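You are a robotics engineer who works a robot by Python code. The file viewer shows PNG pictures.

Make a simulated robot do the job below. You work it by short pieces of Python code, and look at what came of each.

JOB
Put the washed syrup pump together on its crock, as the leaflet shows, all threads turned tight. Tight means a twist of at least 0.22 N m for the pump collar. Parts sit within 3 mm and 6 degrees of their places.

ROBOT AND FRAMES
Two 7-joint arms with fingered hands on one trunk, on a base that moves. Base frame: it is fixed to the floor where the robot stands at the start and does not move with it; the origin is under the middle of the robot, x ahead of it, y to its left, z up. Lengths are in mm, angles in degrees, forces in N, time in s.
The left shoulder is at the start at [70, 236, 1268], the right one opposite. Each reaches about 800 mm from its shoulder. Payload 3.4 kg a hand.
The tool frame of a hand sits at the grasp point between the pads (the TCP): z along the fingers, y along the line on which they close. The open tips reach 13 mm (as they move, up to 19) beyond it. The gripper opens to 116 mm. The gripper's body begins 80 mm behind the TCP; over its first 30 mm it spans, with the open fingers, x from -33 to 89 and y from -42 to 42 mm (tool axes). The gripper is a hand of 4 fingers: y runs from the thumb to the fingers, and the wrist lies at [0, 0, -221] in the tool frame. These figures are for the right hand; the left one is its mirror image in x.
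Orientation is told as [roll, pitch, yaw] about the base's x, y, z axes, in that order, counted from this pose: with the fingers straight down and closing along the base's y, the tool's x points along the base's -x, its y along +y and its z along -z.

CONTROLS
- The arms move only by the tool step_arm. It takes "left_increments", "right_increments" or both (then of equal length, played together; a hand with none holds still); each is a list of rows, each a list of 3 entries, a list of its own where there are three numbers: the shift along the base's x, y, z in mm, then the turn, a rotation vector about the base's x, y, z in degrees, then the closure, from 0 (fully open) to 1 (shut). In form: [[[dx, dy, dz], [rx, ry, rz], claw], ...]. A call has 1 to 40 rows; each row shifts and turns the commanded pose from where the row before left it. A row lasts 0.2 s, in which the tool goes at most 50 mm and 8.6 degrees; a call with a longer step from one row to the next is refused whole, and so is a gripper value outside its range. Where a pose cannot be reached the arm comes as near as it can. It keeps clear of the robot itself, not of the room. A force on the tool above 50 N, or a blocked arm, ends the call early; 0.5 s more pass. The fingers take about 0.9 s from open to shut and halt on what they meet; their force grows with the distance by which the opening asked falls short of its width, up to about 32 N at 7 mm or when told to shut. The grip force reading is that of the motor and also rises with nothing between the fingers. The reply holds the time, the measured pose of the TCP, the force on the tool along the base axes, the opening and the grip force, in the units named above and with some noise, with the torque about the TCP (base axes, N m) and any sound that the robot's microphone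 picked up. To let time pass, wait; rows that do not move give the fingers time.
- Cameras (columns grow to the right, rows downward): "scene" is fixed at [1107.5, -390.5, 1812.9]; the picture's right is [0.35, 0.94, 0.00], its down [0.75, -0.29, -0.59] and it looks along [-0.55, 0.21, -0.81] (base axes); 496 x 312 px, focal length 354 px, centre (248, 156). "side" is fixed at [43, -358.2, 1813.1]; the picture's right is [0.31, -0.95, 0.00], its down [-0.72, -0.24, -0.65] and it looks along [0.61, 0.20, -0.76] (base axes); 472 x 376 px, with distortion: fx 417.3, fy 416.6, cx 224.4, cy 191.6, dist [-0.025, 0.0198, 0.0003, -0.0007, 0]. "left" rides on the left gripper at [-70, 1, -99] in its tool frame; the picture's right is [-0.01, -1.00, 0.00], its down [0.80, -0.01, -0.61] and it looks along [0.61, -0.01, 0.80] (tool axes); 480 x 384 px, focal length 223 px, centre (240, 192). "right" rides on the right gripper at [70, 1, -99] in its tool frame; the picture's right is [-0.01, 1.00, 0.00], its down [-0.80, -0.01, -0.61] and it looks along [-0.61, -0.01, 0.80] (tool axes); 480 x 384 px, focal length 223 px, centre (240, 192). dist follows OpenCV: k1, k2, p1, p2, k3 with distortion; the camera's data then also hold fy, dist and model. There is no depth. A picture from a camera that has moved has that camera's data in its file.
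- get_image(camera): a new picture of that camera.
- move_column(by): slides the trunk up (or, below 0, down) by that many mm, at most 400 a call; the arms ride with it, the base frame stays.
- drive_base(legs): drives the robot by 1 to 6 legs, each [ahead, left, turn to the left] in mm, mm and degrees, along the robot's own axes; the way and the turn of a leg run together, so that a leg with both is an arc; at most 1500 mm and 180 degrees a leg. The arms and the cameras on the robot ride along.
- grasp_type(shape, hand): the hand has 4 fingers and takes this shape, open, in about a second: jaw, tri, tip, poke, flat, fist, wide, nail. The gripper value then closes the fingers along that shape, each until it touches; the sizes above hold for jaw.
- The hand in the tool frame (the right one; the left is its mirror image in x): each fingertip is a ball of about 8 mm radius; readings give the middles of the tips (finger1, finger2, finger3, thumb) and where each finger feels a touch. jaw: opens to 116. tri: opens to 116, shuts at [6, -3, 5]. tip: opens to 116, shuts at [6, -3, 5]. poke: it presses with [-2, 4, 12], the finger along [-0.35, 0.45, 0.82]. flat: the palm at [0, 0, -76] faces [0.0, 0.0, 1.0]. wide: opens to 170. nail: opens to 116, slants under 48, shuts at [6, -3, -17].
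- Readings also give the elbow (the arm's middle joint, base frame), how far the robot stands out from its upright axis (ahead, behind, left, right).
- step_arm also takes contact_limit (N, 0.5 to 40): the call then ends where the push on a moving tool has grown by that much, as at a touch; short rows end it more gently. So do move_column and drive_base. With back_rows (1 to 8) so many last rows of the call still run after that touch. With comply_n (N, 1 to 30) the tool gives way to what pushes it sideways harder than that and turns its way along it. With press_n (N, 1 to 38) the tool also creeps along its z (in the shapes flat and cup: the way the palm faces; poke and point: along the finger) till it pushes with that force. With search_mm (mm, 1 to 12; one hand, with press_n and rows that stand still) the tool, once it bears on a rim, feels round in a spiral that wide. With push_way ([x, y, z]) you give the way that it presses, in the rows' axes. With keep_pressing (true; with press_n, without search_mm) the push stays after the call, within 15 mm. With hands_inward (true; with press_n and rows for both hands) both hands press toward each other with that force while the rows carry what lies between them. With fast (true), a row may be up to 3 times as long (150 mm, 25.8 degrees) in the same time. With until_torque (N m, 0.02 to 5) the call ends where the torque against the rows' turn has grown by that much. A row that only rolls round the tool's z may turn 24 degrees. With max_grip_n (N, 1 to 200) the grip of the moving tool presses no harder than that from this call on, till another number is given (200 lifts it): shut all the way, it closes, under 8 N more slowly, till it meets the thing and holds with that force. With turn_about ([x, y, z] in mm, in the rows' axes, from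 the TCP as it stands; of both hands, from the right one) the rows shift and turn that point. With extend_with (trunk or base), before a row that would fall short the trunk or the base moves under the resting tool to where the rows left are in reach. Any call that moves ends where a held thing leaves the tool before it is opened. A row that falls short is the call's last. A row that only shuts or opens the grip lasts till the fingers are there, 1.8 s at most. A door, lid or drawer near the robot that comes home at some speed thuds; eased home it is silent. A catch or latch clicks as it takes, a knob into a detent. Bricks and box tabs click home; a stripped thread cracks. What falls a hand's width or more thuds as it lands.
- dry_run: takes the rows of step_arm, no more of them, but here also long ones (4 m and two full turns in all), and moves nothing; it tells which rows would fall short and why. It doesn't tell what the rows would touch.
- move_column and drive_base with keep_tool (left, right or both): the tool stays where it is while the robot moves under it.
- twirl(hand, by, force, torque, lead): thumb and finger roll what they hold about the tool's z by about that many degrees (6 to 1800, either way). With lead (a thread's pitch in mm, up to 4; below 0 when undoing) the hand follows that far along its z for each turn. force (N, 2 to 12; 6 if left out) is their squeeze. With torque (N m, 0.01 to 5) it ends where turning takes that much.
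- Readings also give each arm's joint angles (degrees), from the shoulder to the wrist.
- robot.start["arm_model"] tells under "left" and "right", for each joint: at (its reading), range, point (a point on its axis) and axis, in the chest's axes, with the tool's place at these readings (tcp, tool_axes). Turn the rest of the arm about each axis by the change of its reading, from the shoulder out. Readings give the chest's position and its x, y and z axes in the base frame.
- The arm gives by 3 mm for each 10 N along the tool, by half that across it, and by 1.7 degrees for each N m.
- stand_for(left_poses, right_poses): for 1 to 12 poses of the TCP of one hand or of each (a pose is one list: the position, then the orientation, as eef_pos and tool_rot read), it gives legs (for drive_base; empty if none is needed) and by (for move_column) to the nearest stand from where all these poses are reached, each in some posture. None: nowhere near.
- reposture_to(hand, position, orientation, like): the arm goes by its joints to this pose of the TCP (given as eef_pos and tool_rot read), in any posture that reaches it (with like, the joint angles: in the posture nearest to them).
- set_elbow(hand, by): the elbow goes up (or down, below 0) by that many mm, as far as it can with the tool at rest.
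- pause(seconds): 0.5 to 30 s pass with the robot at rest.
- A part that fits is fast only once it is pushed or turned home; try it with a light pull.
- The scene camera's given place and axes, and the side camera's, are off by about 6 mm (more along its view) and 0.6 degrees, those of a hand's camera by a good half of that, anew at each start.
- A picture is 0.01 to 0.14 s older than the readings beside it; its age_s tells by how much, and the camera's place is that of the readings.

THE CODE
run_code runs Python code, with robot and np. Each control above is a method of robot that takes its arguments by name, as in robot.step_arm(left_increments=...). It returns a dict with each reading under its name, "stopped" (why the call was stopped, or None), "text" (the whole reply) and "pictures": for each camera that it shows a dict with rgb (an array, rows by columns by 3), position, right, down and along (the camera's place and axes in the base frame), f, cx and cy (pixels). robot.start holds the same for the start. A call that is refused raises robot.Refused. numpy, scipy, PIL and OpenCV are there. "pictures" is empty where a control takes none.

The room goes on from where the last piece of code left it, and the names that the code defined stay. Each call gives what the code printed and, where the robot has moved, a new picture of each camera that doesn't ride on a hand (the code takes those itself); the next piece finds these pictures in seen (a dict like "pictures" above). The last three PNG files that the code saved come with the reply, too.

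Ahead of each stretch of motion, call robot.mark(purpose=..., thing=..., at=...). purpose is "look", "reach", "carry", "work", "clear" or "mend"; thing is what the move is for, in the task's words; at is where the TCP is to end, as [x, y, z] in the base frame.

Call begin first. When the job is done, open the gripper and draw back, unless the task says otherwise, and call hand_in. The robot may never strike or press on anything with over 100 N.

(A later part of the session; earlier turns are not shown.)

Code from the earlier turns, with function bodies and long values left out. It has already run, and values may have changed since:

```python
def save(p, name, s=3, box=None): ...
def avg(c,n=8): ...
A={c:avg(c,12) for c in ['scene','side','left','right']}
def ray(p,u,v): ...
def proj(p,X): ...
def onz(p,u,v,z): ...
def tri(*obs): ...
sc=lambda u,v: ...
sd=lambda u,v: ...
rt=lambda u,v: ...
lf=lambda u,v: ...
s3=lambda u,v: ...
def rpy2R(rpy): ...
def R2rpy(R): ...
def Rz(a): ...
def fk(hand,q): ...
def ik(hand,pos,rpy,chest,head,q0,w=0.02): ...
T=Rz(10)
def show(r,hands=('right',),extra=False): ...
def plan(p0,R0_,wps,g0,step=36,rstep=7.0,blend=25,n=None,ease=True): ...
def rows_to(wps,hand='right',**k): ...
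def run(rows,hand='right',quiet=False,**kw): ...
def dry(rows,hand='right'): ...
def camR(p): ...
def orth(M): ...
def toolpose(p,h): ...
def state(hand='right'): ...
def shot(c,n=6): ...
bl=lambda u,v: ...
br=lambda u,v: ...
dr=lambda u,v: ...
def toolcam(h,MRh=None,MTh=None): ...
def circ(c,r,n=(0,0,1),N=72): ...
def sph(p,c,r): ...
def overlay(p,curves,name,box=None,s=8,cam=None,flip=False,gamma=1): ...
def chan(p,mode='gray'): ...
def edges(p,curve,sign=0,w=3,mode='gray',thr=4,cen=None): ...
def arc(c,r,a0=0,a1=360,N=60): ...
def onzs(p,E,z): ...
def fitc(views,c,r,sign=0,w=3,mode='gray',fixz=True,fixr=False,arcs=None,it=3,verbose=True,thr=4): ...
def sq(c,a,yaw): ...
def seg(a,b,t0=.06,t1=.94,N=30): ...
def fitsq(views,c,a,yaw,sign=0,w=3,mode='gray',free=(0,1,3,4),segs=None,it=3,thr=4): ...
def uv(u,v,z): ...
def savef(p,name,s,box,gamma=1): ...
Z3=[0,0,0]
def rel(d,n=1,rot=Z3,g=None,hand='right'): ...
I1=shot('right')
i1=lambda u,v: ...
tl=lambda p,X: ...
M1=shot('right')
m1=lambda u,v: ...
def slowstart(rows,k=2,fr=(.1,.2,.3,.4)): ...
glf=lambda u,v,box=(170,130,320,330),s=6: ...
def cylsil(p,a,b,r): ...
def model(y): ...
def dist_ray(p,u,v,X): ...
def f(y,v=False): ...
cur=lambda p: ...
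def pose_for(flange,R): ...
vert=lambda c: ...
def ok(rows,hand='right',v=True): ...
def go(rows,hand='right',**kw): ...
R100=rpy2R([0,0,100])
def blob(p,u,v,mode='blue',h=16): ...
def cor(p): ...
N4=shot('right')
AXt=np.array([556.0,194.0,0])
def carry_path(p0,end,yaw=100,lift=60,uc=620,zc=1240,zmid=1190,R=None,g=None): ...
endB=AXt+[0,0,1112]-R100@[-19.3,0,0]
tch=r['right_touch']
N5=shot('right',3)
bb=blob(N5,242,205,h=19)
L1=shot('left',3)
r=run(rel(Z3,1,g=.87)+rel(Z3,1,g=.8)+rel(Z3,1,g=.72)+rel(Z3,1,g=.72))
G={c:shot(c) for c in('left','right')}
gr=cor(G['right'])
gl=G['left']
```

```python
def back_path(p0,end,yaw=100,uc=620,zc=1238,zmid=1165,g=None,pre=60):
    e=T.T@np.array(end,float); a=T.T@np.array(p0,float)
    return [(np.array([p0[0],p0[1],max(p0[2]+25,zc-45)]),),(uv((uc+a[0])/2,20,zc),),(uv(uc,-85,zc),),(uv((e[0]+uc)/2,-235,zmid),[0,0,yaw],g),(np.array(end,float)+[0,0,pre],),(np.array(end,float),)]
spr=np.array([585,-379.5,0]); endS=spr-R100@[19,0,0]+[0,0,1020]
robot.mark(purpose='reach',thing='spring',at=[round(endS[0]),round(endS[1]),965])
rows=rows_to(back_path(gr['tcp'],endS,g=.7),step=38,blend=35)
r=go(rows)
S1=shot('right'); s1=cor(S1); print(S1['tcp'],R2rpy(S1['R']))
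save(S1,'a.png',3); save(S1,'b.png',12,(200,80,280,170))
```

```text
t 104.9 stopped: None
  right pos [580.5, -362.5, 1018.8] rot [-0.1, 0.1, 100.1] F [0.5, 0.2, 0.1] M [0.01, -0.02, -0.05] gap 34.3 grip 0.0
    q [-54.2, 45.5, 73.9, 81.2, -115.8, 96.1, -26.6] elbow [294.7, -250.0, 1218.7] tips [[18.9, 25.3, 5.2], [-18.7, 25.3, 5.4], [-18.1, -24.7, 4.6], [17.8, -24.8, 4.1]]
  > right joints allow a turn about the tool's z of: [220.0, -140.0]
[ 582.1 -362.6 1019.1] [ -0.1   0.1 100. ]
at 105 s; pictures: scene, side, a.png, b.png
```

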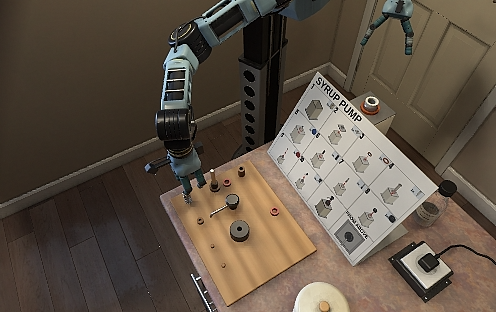

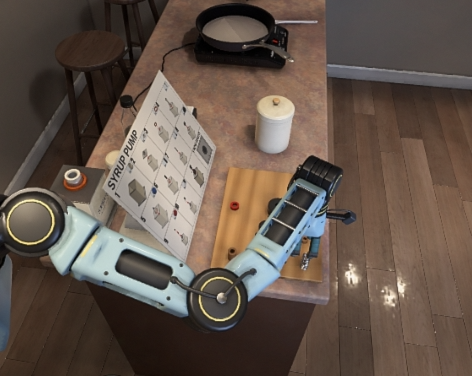

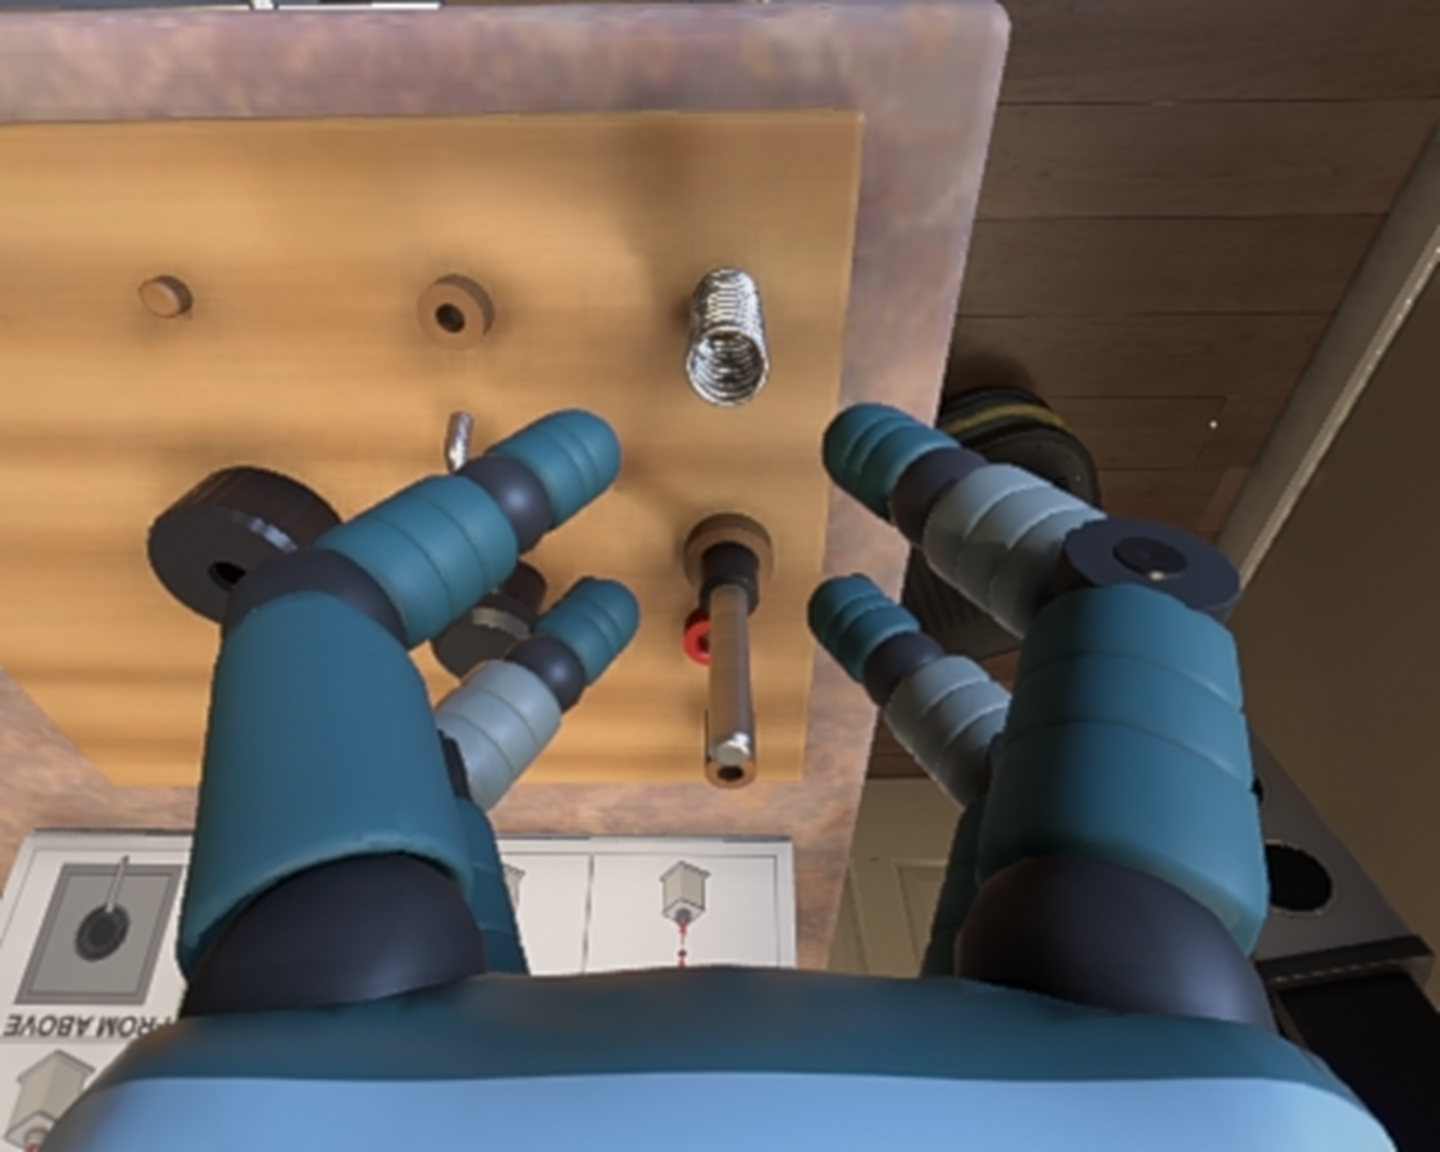

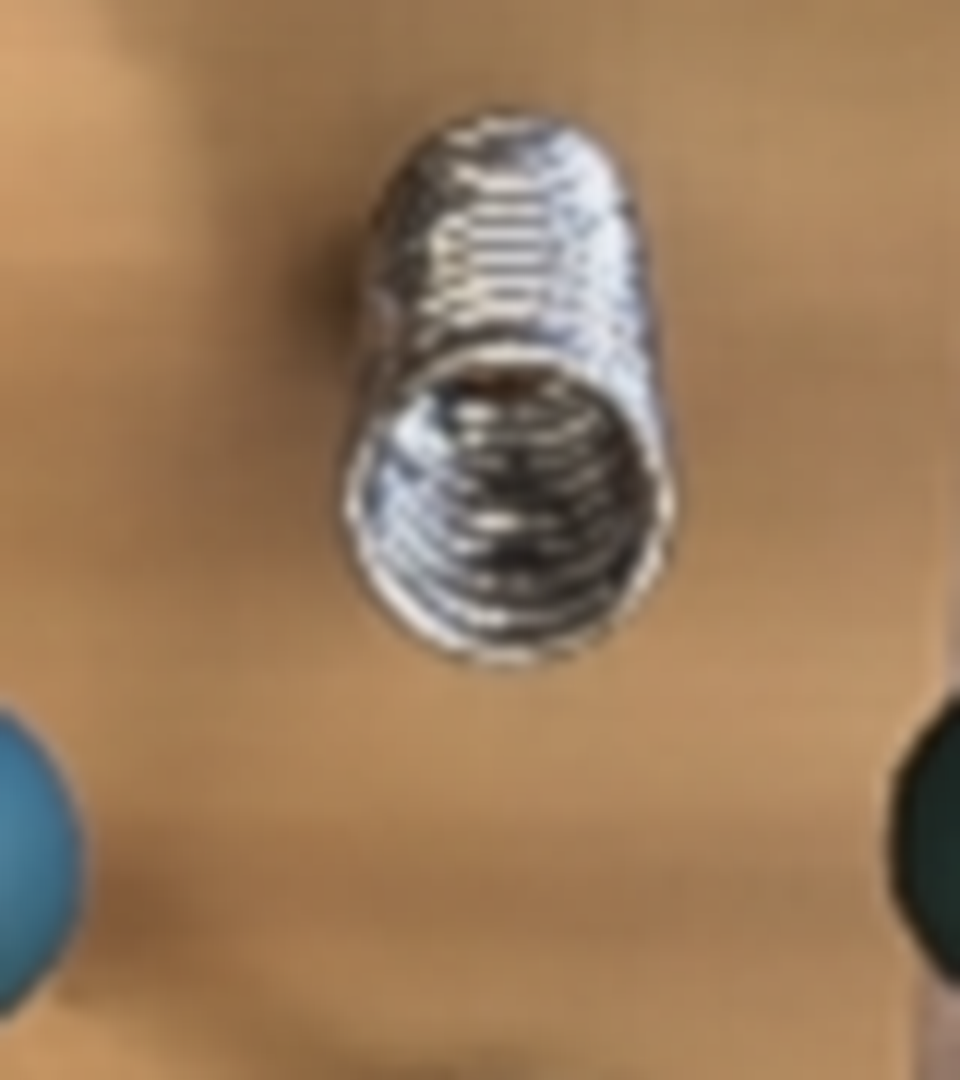

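```python
ci1=cor(I1); cA=cor(A['right'])
Xs,e=tri((s1,200+511/12,80+503/12),(ci1,1400/3,838/3)); print(Xs,e)
for z in (968,972,976):
    c=onz(s1,200+511/12,80+503/12,z); rr=np.linalg.norm(onz(s1,200+680/12,80+503/12,z)-onz(s1,200+343/12,80+503/12,z))/2
    b=onz(s1,200+508/12,80+105/12,922); print(z,c,rr,'base centre',b+rr*uv(0,1,0))
Xp,e=tri((s1,733/3,752/3),(cA,467/2.5,573/2.5),(cor(M1),712/3,2/3)); print('piston top',Xp,e)
pb=fitc([s1],[571.5,-297,922],13.5,+1,arcs=[[(-170,10)]],w=4)
cur=[circ(Xs,8.7),circ([*Xs[:2],922],8.7)]
overlay(s1,cur,'a.png'); overlay(ci1,cur,'b.png')
overlay(s1,[circ(pb[:3],pb[3]),circ([*pb[:2],930],pb[3]),circ([*pb[:2],948],9),circ([*pb[:2],Xp[2]],5)],'c.png')
```

```text
[ 584.5 -381.9  970.9] [1.3 1.3]
968 [ 583.8 -379.6  968. ] 9.592638249056623 base centre [ 583.9 -380.9  922. ]
972 [ 584.1 -381.   972. ] 9.337691353746562 base centre [ 583.9 -381.2  922. ]
976 [ 584.4 -382.4  976. ] 9.082744458436506 base centre [ 584.  -381.4  922. ]
piston top [ 568.5 -293.2 1010. ] [2.3 3.6 4.5]
circle c=(568.72 -297.40 922.00) r=15.69  n=[36] rms=0.14px
a.png box (215, 74, 269, 146) s 16
b.png box (407, 220, 480, 299) s 15
c.png box (213, 156, 271, 268) s 10
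at 105 s; pictures: a.png, b.png, c.png
```

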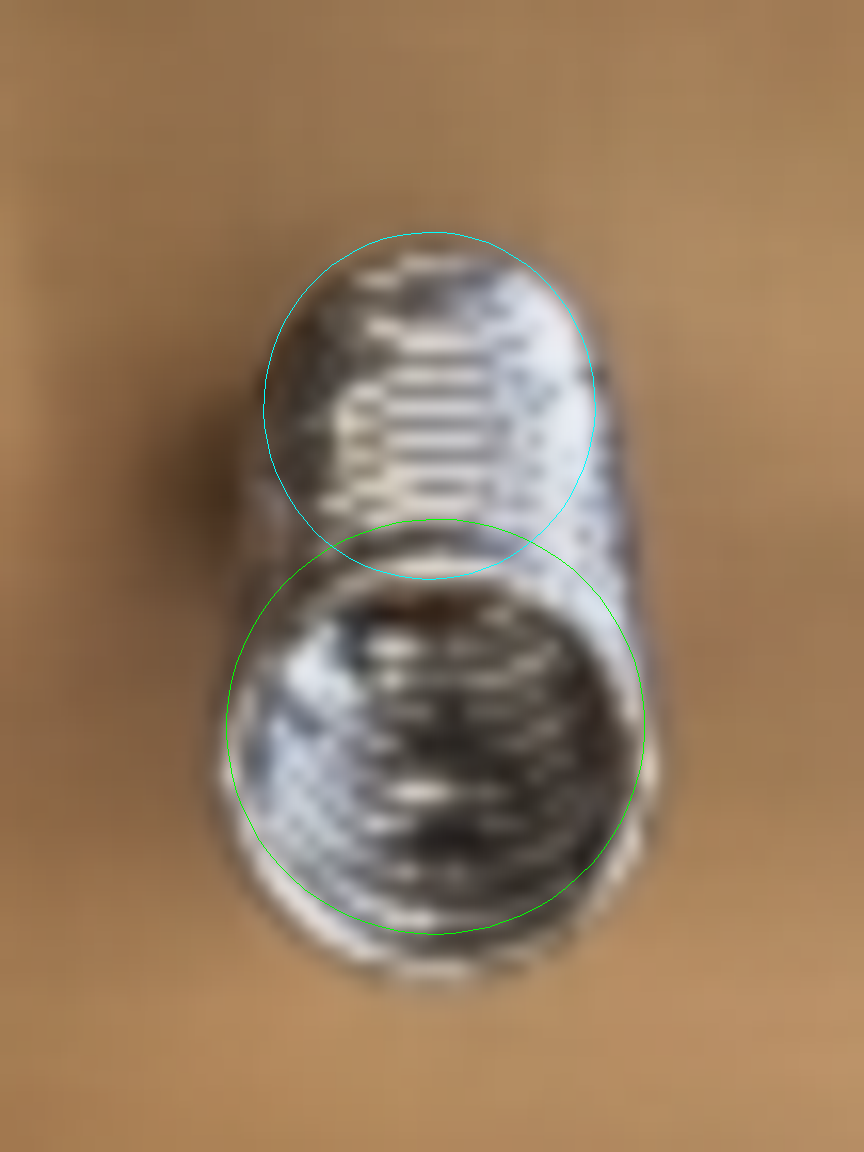

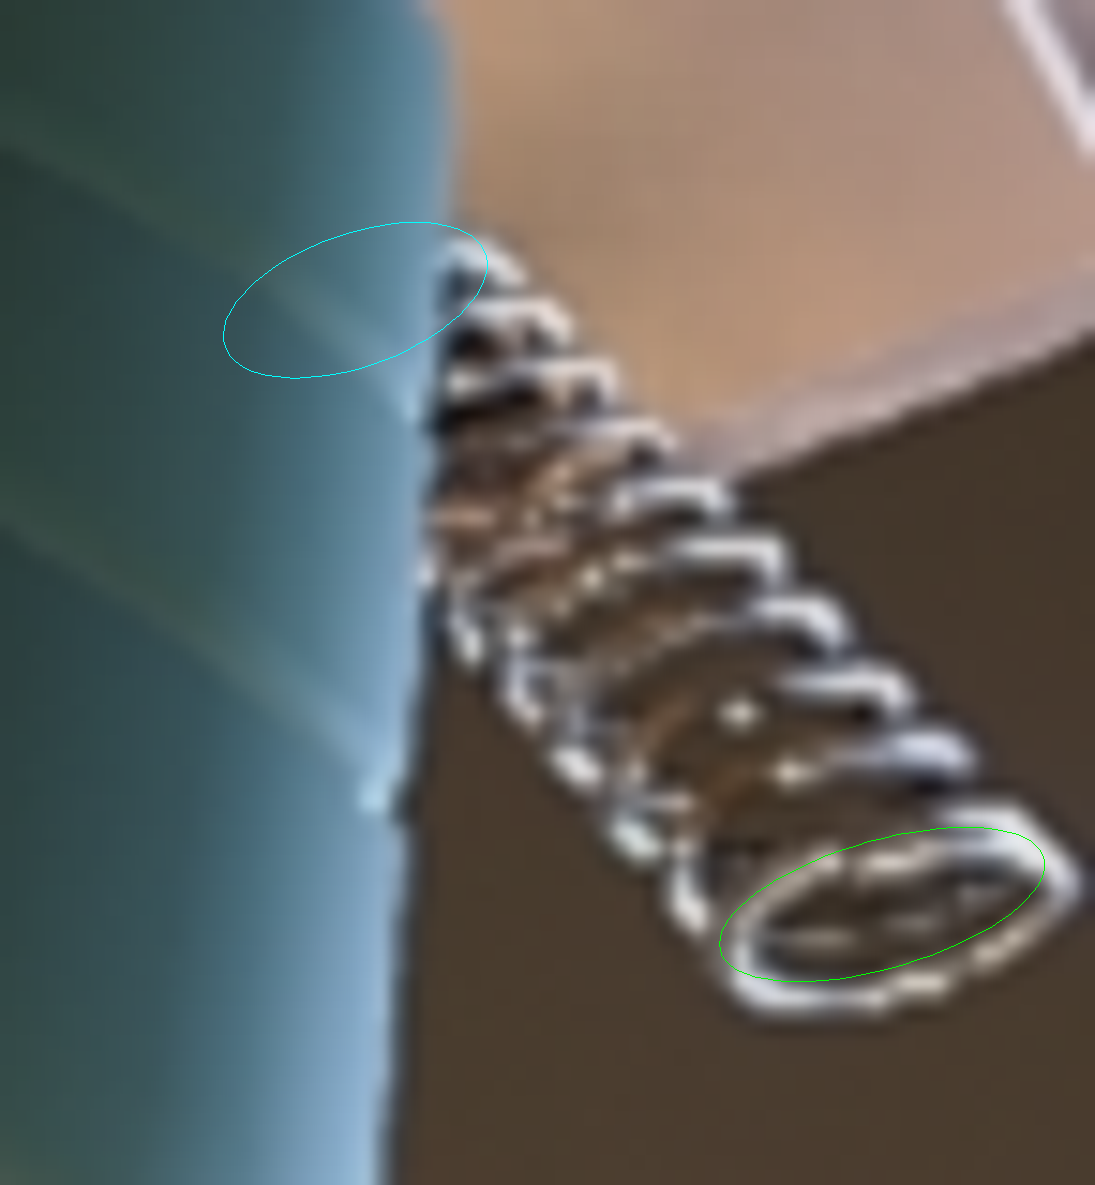

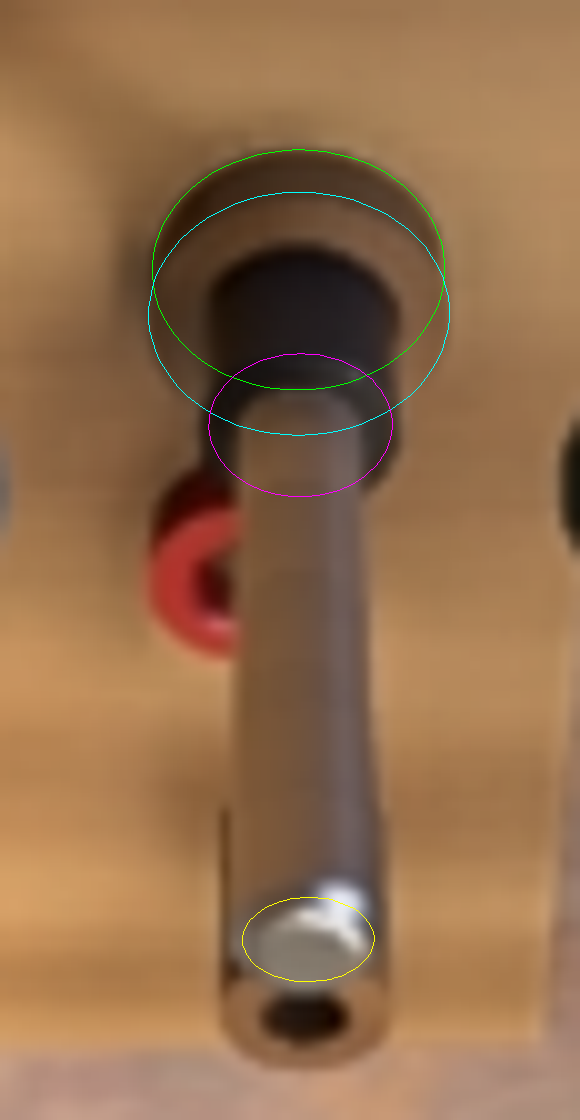

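```python
spr=np.array([584.0,-381.1,961]); tgt=spr-R100@[18.7,0,4.5]
r=go(rows_to([(tgt,[0,0,100],.74)],step=22))
S2=shot('right'); s2=cor(S2); print(S2['tcp'],R2rpy(S2['R']))
c0=np.array([*spr[:2],971.5])
print(tl(s2,c0))
overlay(s2,[circ(c0,9.2),circ([*spr[:2],922],9.2),circ(spr,9.2)],'a.png',(175,85,305,195),9)
```

```text
t 106.3 stopped: None
  right pos [579.1, -362.2, 966.7] rot [0.0, 0.1, 100.1] F [0.4, 0.4, -0.3] M [-0.01, -0.01, -0.02] gap 28.0 grip 0.1
    q [-51.4, 44.4, 65.9, 77.2, -117.1, 88.7, -27.8] elbow [294.6, -244.3, 1209.8] tips [[18.1, 23.0, 5.3], [-18.8, 22.6, 4.8], [-18.8, -22.3, 5.1], [17.6, -23.3, 5.0]]
  > right joints allow a turn about the tool's z of: [220.0, -140.0]
[ 580.  -361.5  967. ] [ 0.1  0.  99.9]
[20.  -0.6 -4.5]
a.png box (175, 85, 305, 195) s 9
at 106 s; pictures: scene, side, a.png
```

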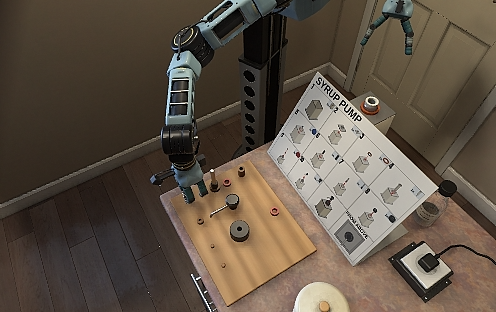

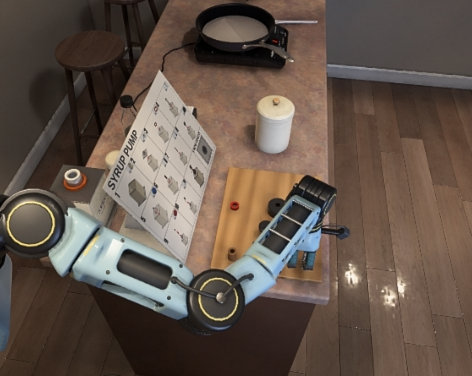

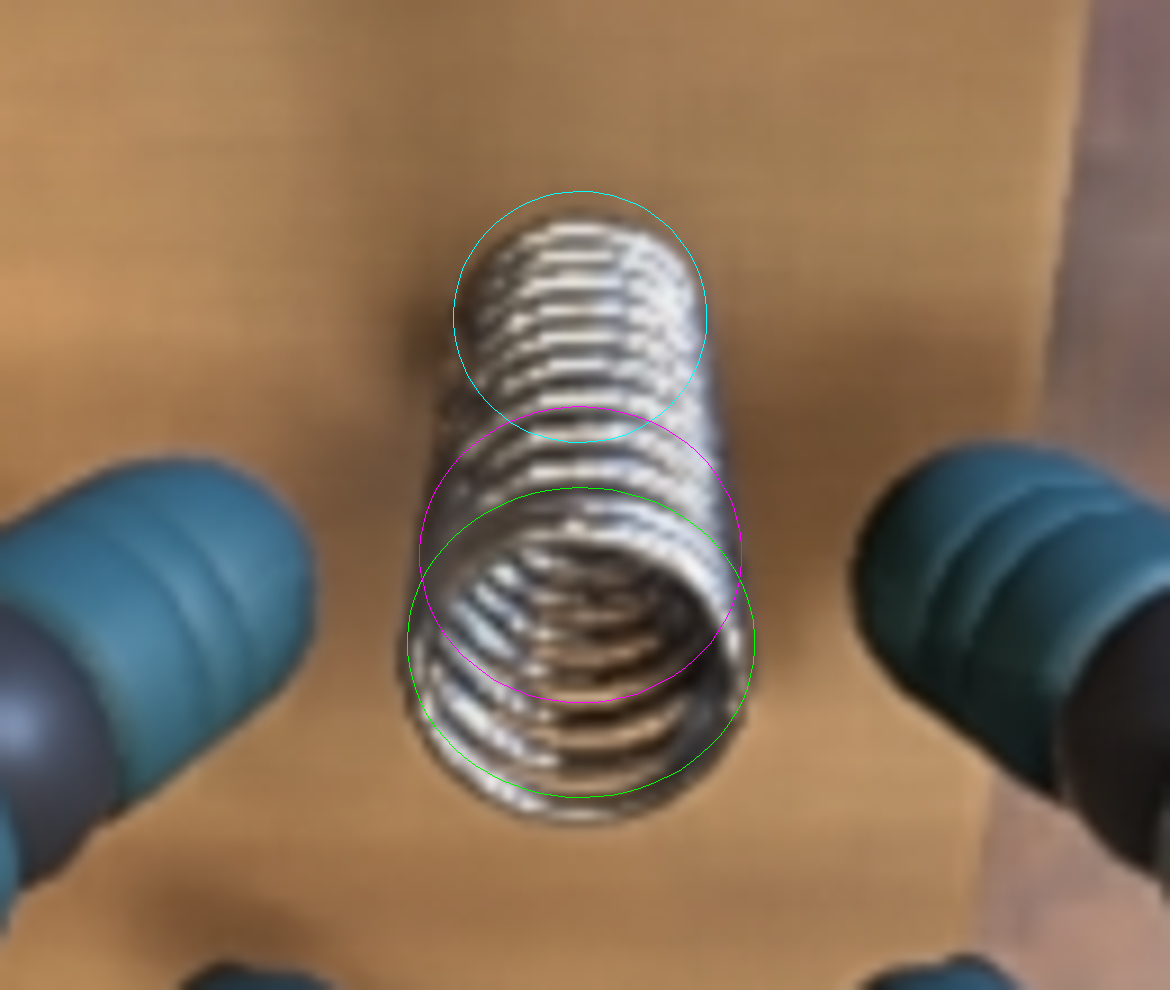

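```python
r=run(rel(R100@[0,-.4,1.5],1)+rel(Z3,1,g=1.),max_grip_n=4)
endS2=AXt+[0,0,1152]-R100@[18.6,0,0]
robot.mark(purpose='carry',thing='spring',at=[round(endS2[0]),round(endS2[1]),1098])
r=run(rel([0,0,5],1)+rel([0,0,20],2))
S3=shot('right'); s3_=cor(S3); print(S3['tcp'],R2rpy(S3['R']))
ct=s3_['tcp']+s3_['R']@[18.6,0,-6]
overlay(s3_,[circ(ct,9.2),circ(ct-[0,0,50],9.2)],'a.png',(175,70,305,220),8)
```

```text
t 107.7 stopped: None
  right pos [580.4, -362.1, 965.1] rot [-0.1, 0.1, 100.1] F [-0.1, 0.1, -0.4] M [0.01, -0.01, 0.0] gap 9.9 grip 2.0
    q [-51.2, 44.5, 65.6, 76.9, -117.1, 88.4, -27.9] elbow [298.3, -239.6, 1210.5] tips [[19.4, 17.1, 5.5], [-19.0, 9.4, 5.4], [-19.3, -6.0, 4.9], [17.8, -16.7, 5.1]]
  > right_touch: [[18.1, 10.7, 4.9], -, -, [18.5, -8.6, 4.5]]
  > right joints allow a turn about the tool's z of: [220.0, -140.0]
t 108.8 stopped: None
  right pos [580.4, -361.3, 990.3] rot [-0.1, 0.1, 100.1] F [-0.5, 0.4, 0.7] M [-0.01, -0.01, 0.03] gap 8.8 grip 3.0
    q [-53.1, 44.8, 69.3, 79.3, -116.2, 91.6, -27.0] elbow [293.7, -244.9, 1213.6] tips [[18.6, 16.1, 5.0], [-19.0, 8.1, 5.3], [-19.1, -5.6, 4.8], [18.5, -15.0, 5.4]]
  > right_touch: [[17.5, 9.8, 4.8], -, -, [17.5, -9.4, 5.1]]
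  > right joints allow a turn about the tool's z of: [220.0, -140.0]
[ 581.6 -362.7  989.3] [ -0.    0.1 100. ]
a.png box (175, 70, 305, 220) s 8
at 109 s; pictures: scene, side, a.png
```

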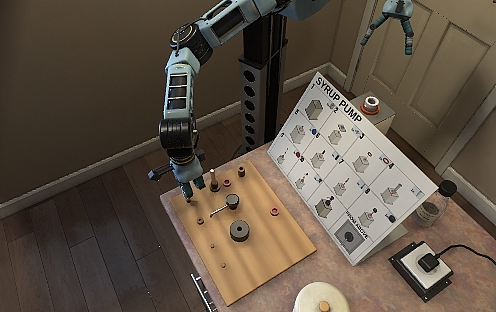

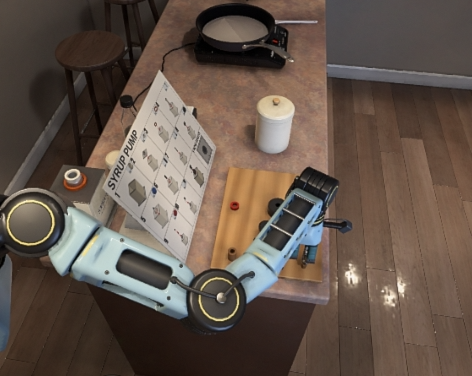

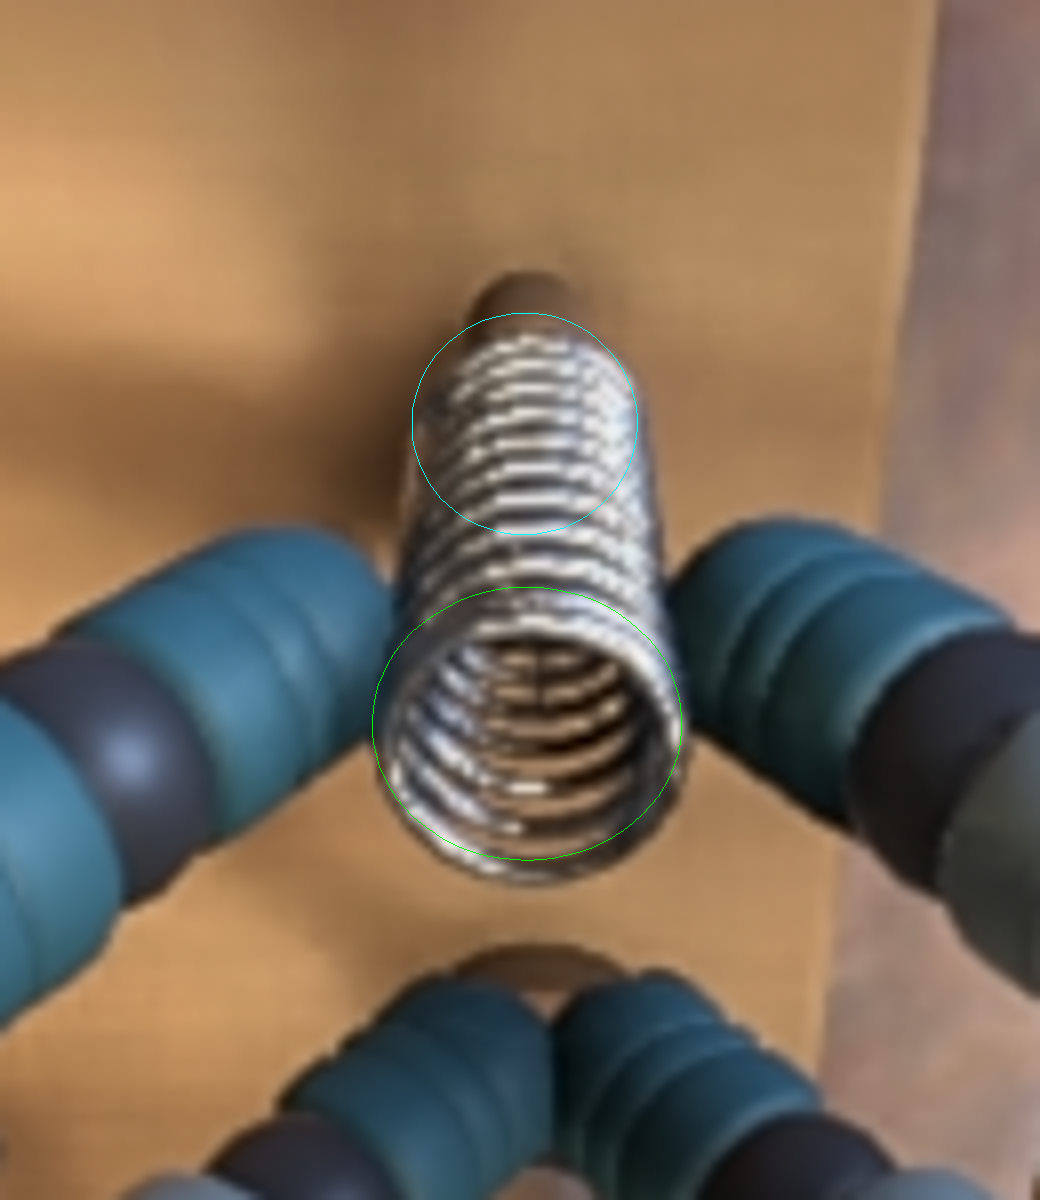

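```python
endS2=AXt+[0,0,1137]-R100@[17.4,0.3,0]
for uc,zc,zm in [(610,1256,1195),(650,1254,1185),(680,1254,1175)]:
    rows=rows_to(carry_path(S3['tcp'],endS2,lift=100,uc=uc,zc=zc,zmid=zm),step=32,blend=35)
    if ok(rows): break
print(uc)
r=go(rows)
G={c:shot(c) for c in('left','right')}; gr=cor(G['right']); gl=G['left']; print(gr['tcp'],R2rpy(gr['R']))
li=fitsq([gr],AXt+[0,0,1050.5],110,10.3,-1,w=4,mode=2,free=(0,1,2,4)); print(tl(gr,li))
ax=lambda z:np.r_[li[:2],li[2]+z-1050.5]
ct=gr['tcp']+gr['R']@[17.4,0.3,-6.3]
overlay(gr,[circ(ct,9.2),circ(ct-[0,0,50],9.2),circ(ax(1082),18.15),circ(ax(1082),12.6)],'a.png',(185,70,295,190),10)
savef(gl,'b.png',10,(195,150,290,250))
```

```text
right hand would fall short: row 13 (row 13: joint 1, 6 at its end (1 is at the shoulder); short by 11.0 mm and 0.0 degrees; another posture of the arm reaches the last pose; with extend_with the robot looks for a place from which the rows are in reach)
650
t 114.9 stopped: None
  right pos [551.3, 214.6, 1138.7] rot [0.3, -0.1, 100.1] F [0.4, 0.2, -0.2] M [0.01, -0.03, 0.0] gap 9.3 grip 3.0
    q [-48.8, 126.1, 50.1, 120.2, -71.8, 74.8, 80.0] elbow [524.2, -84.1, 1433.4] tips [[18.6, 16.6, 4.3], [-18.5, 8.1, 3.0], [-19.5, -3.6, 3.7], [18.7, -15.2, 3.6]]
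  > right_touch: [[16.7, 9.4, 4.1], -, -, [16.2, -9.1, 3.6]]
  > right joints allow a turn about the tool's z of: [100.0, -250.0]
[ 552.   212.2 1139.1] [  0.3  -0.2 100.1]
square c=(556.91 193.27 1050.66) a=110.00 yaw=10.34 n=101 rms=0.22
[19.8 -1.9 88.4]
a.png box (185, 70, 295, 190) s 10
at 115 s; pictures: scene, side, a.png, b.png
```

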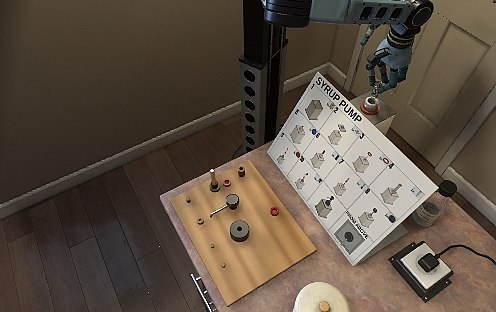

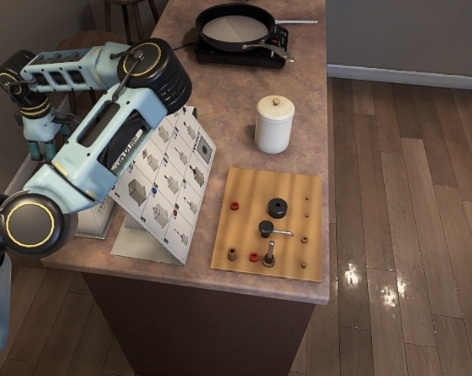

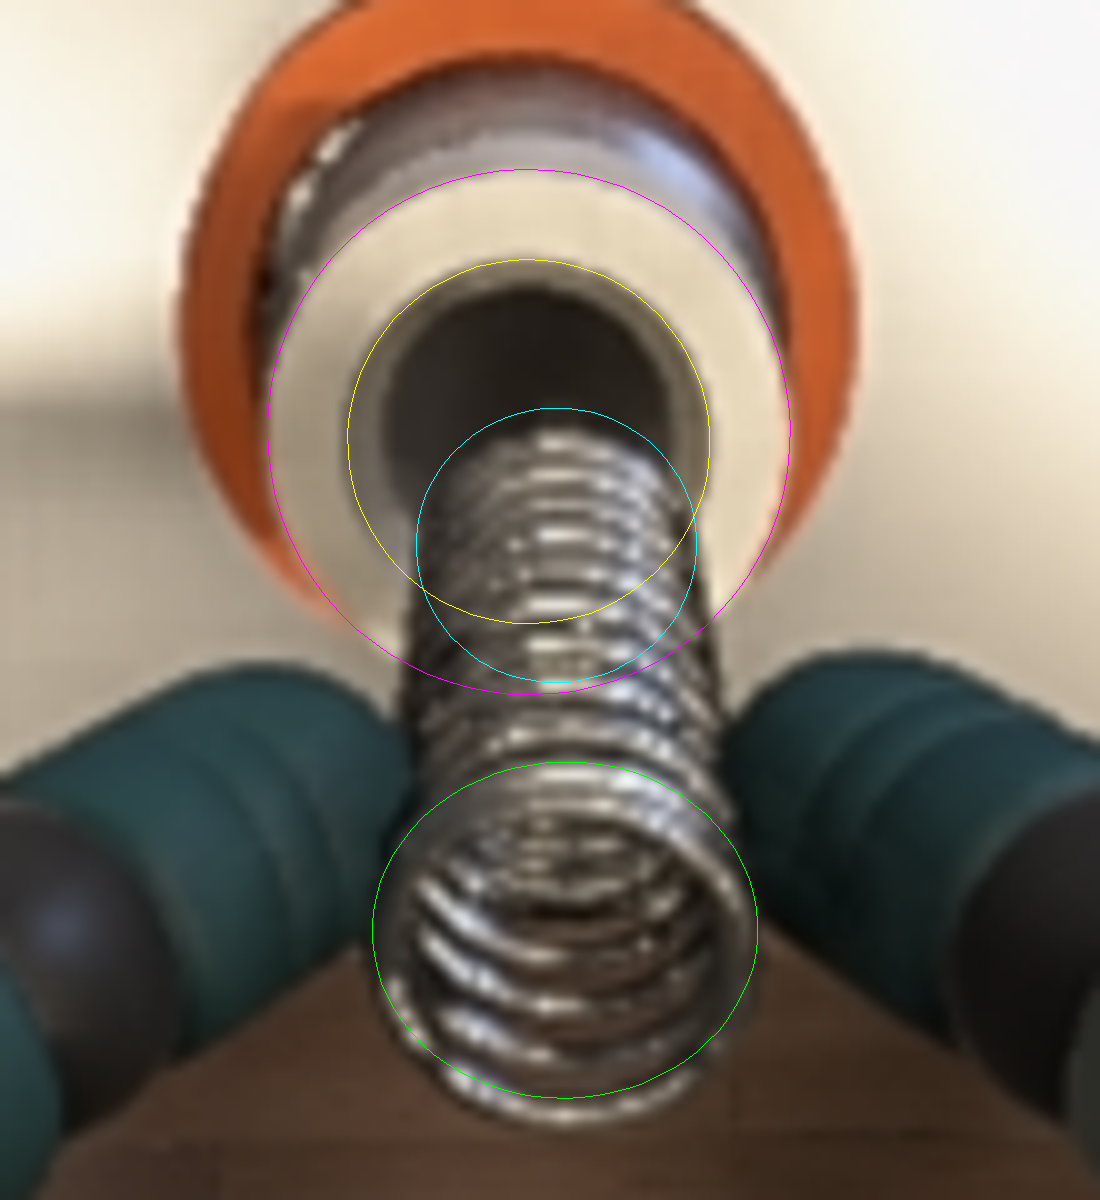

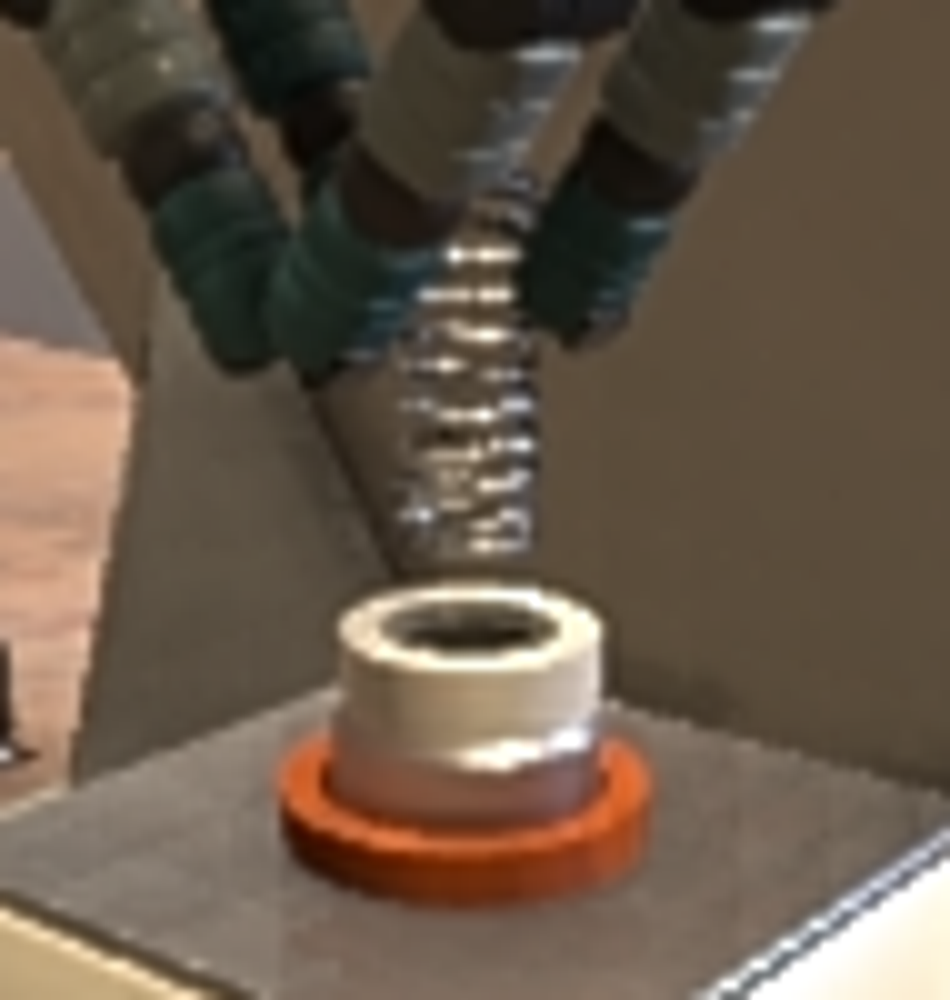

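```python
r=run(rel(gr['R']@[3.3,-1.9,4],1)+rel([0,0,-3],1)+rel([0,0,-33],8),contact_limit=2.5)
G={c:shot(c) for c in('left','right')}; gr=cor(G['right']); gl=G['left']; print(gr['tcp'],R2rpy(gr['R']))
save(gr,'a.png',8,(175,80,305,210)); savef(gl,'b.png',10,(195,140,290,240))
```

```text
t 117.4 stopped: None
  right pos [554.5, 209.1, 1097.7] rot [0.3, -0.2, 100.1] F [-0.1, -0.1, -0.6] M [-0.02, -0.02, 0.01] gap 9.3 grip 2.9
    q [-49.8, 128.2, 43.2, 120.6, -74.9, 67.3, 80.2] elbow [526.5, -79.0, 1431.3] tips [[18.6, 16.6, 4.3], [-18.5, 8.1, 3.0], [-18.8, -5.4, 4.1], [18.7, -15.2, 3.6]]
  > right_touch: [[17.4, 10.7, 3.8], -, -, [16.3, -9.6, 3.8]]
  > right joints allow a turn about the tool's z of: [100.0, -250.0]
[ 555.6  208.2 1098.1] [  0.2  -0.2 100.1]
at 117 s; pictures: scene, side, a.png, b.png
```

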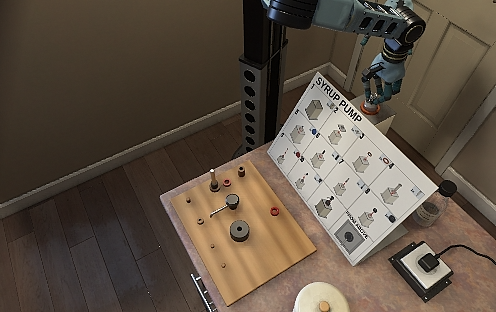

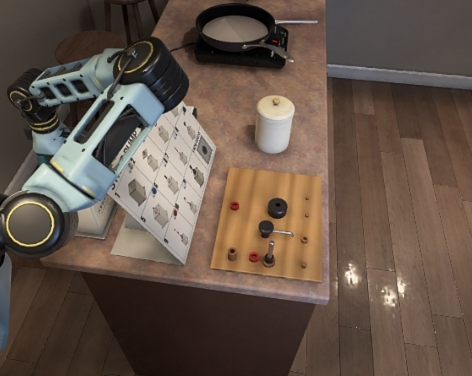

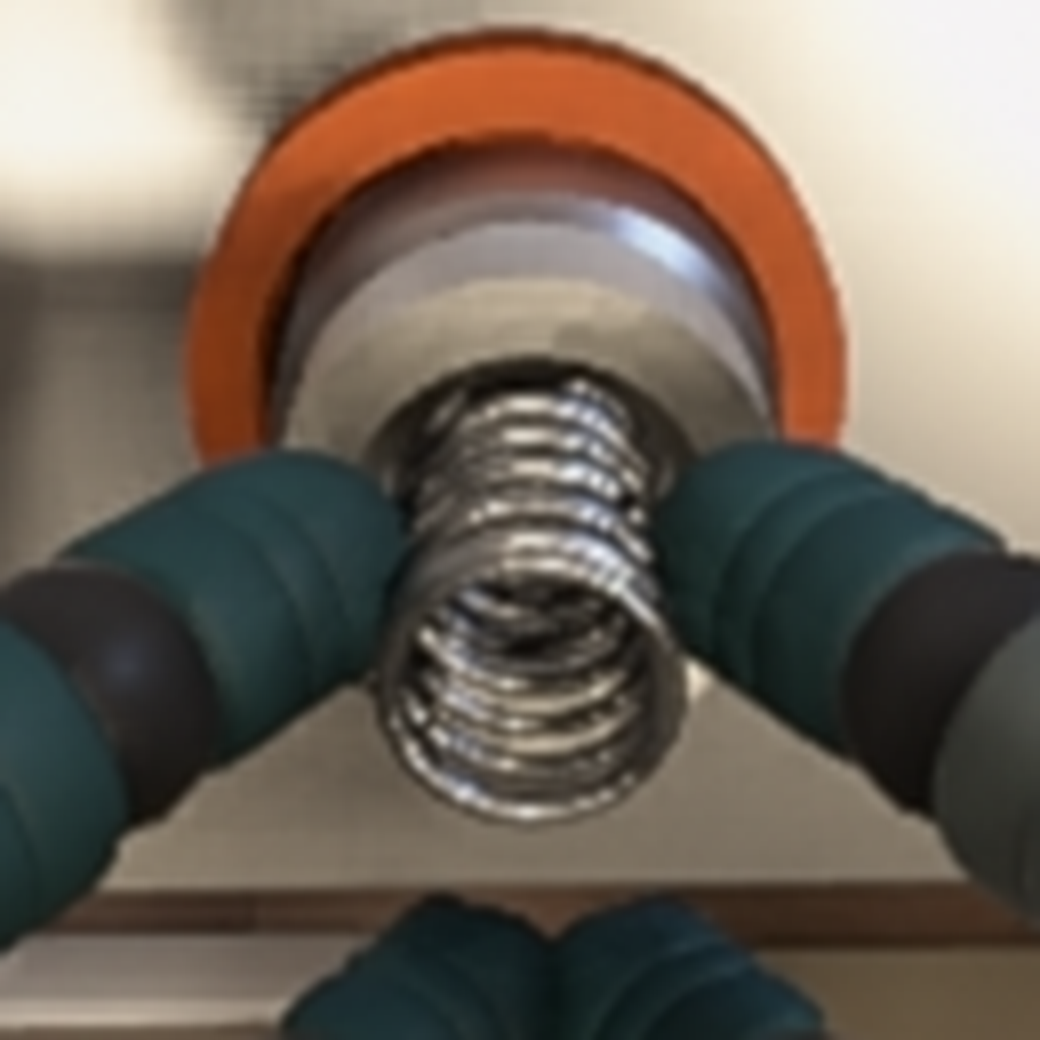

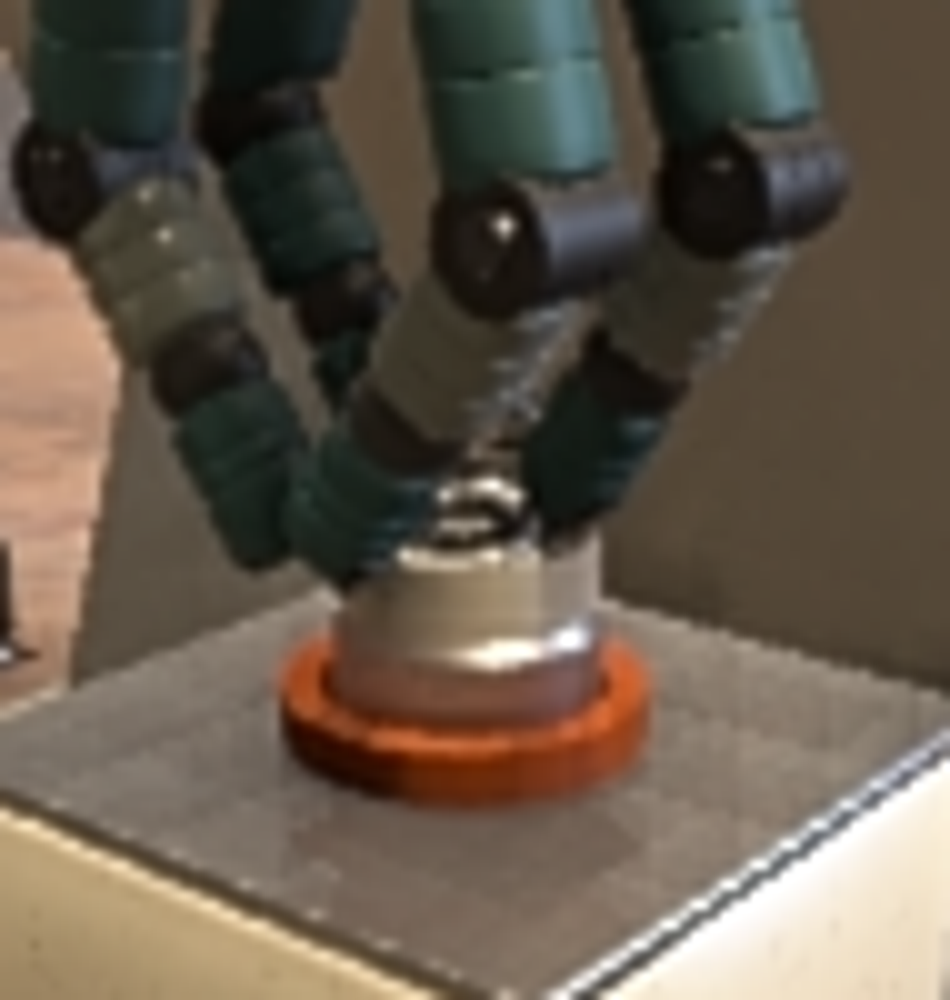

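```python
robot.mark(purpose='clear',thing='spring',at=[555,209,1099])
r=run(rel([0,0,1],1,g=.8)+rel(Z3,1,g=.74)+rel(Z3,1,g=.74),quiet=True)
G={c:shot(c) for c in('left','right')}; gr=cor(G['right']); gl=G['left']
save(gr,'a.png',8,(175,80,305,210)); savef(gl,'b.png',8,(195,140,290,240))
pis=np.array([568.7,-297.2,0]); endP=pis-R100@[18.6,0,0]+[0,0,1045]
for uc,zc,zm in [(600,1236,1160),(630,1236,1160),(660,1236,1160)]:
    rowsP=rows_to(back_path(gr['tcp'],endP,uc=uc,zc=zc,zmid=zm,g=.76,pre=45),step=38,blend=35)
    if ok(rowsP): break
print(uc,len(rowsP))
```

```text
600 20
at 119 s; pictures: scene, side, a.png, b.png
```

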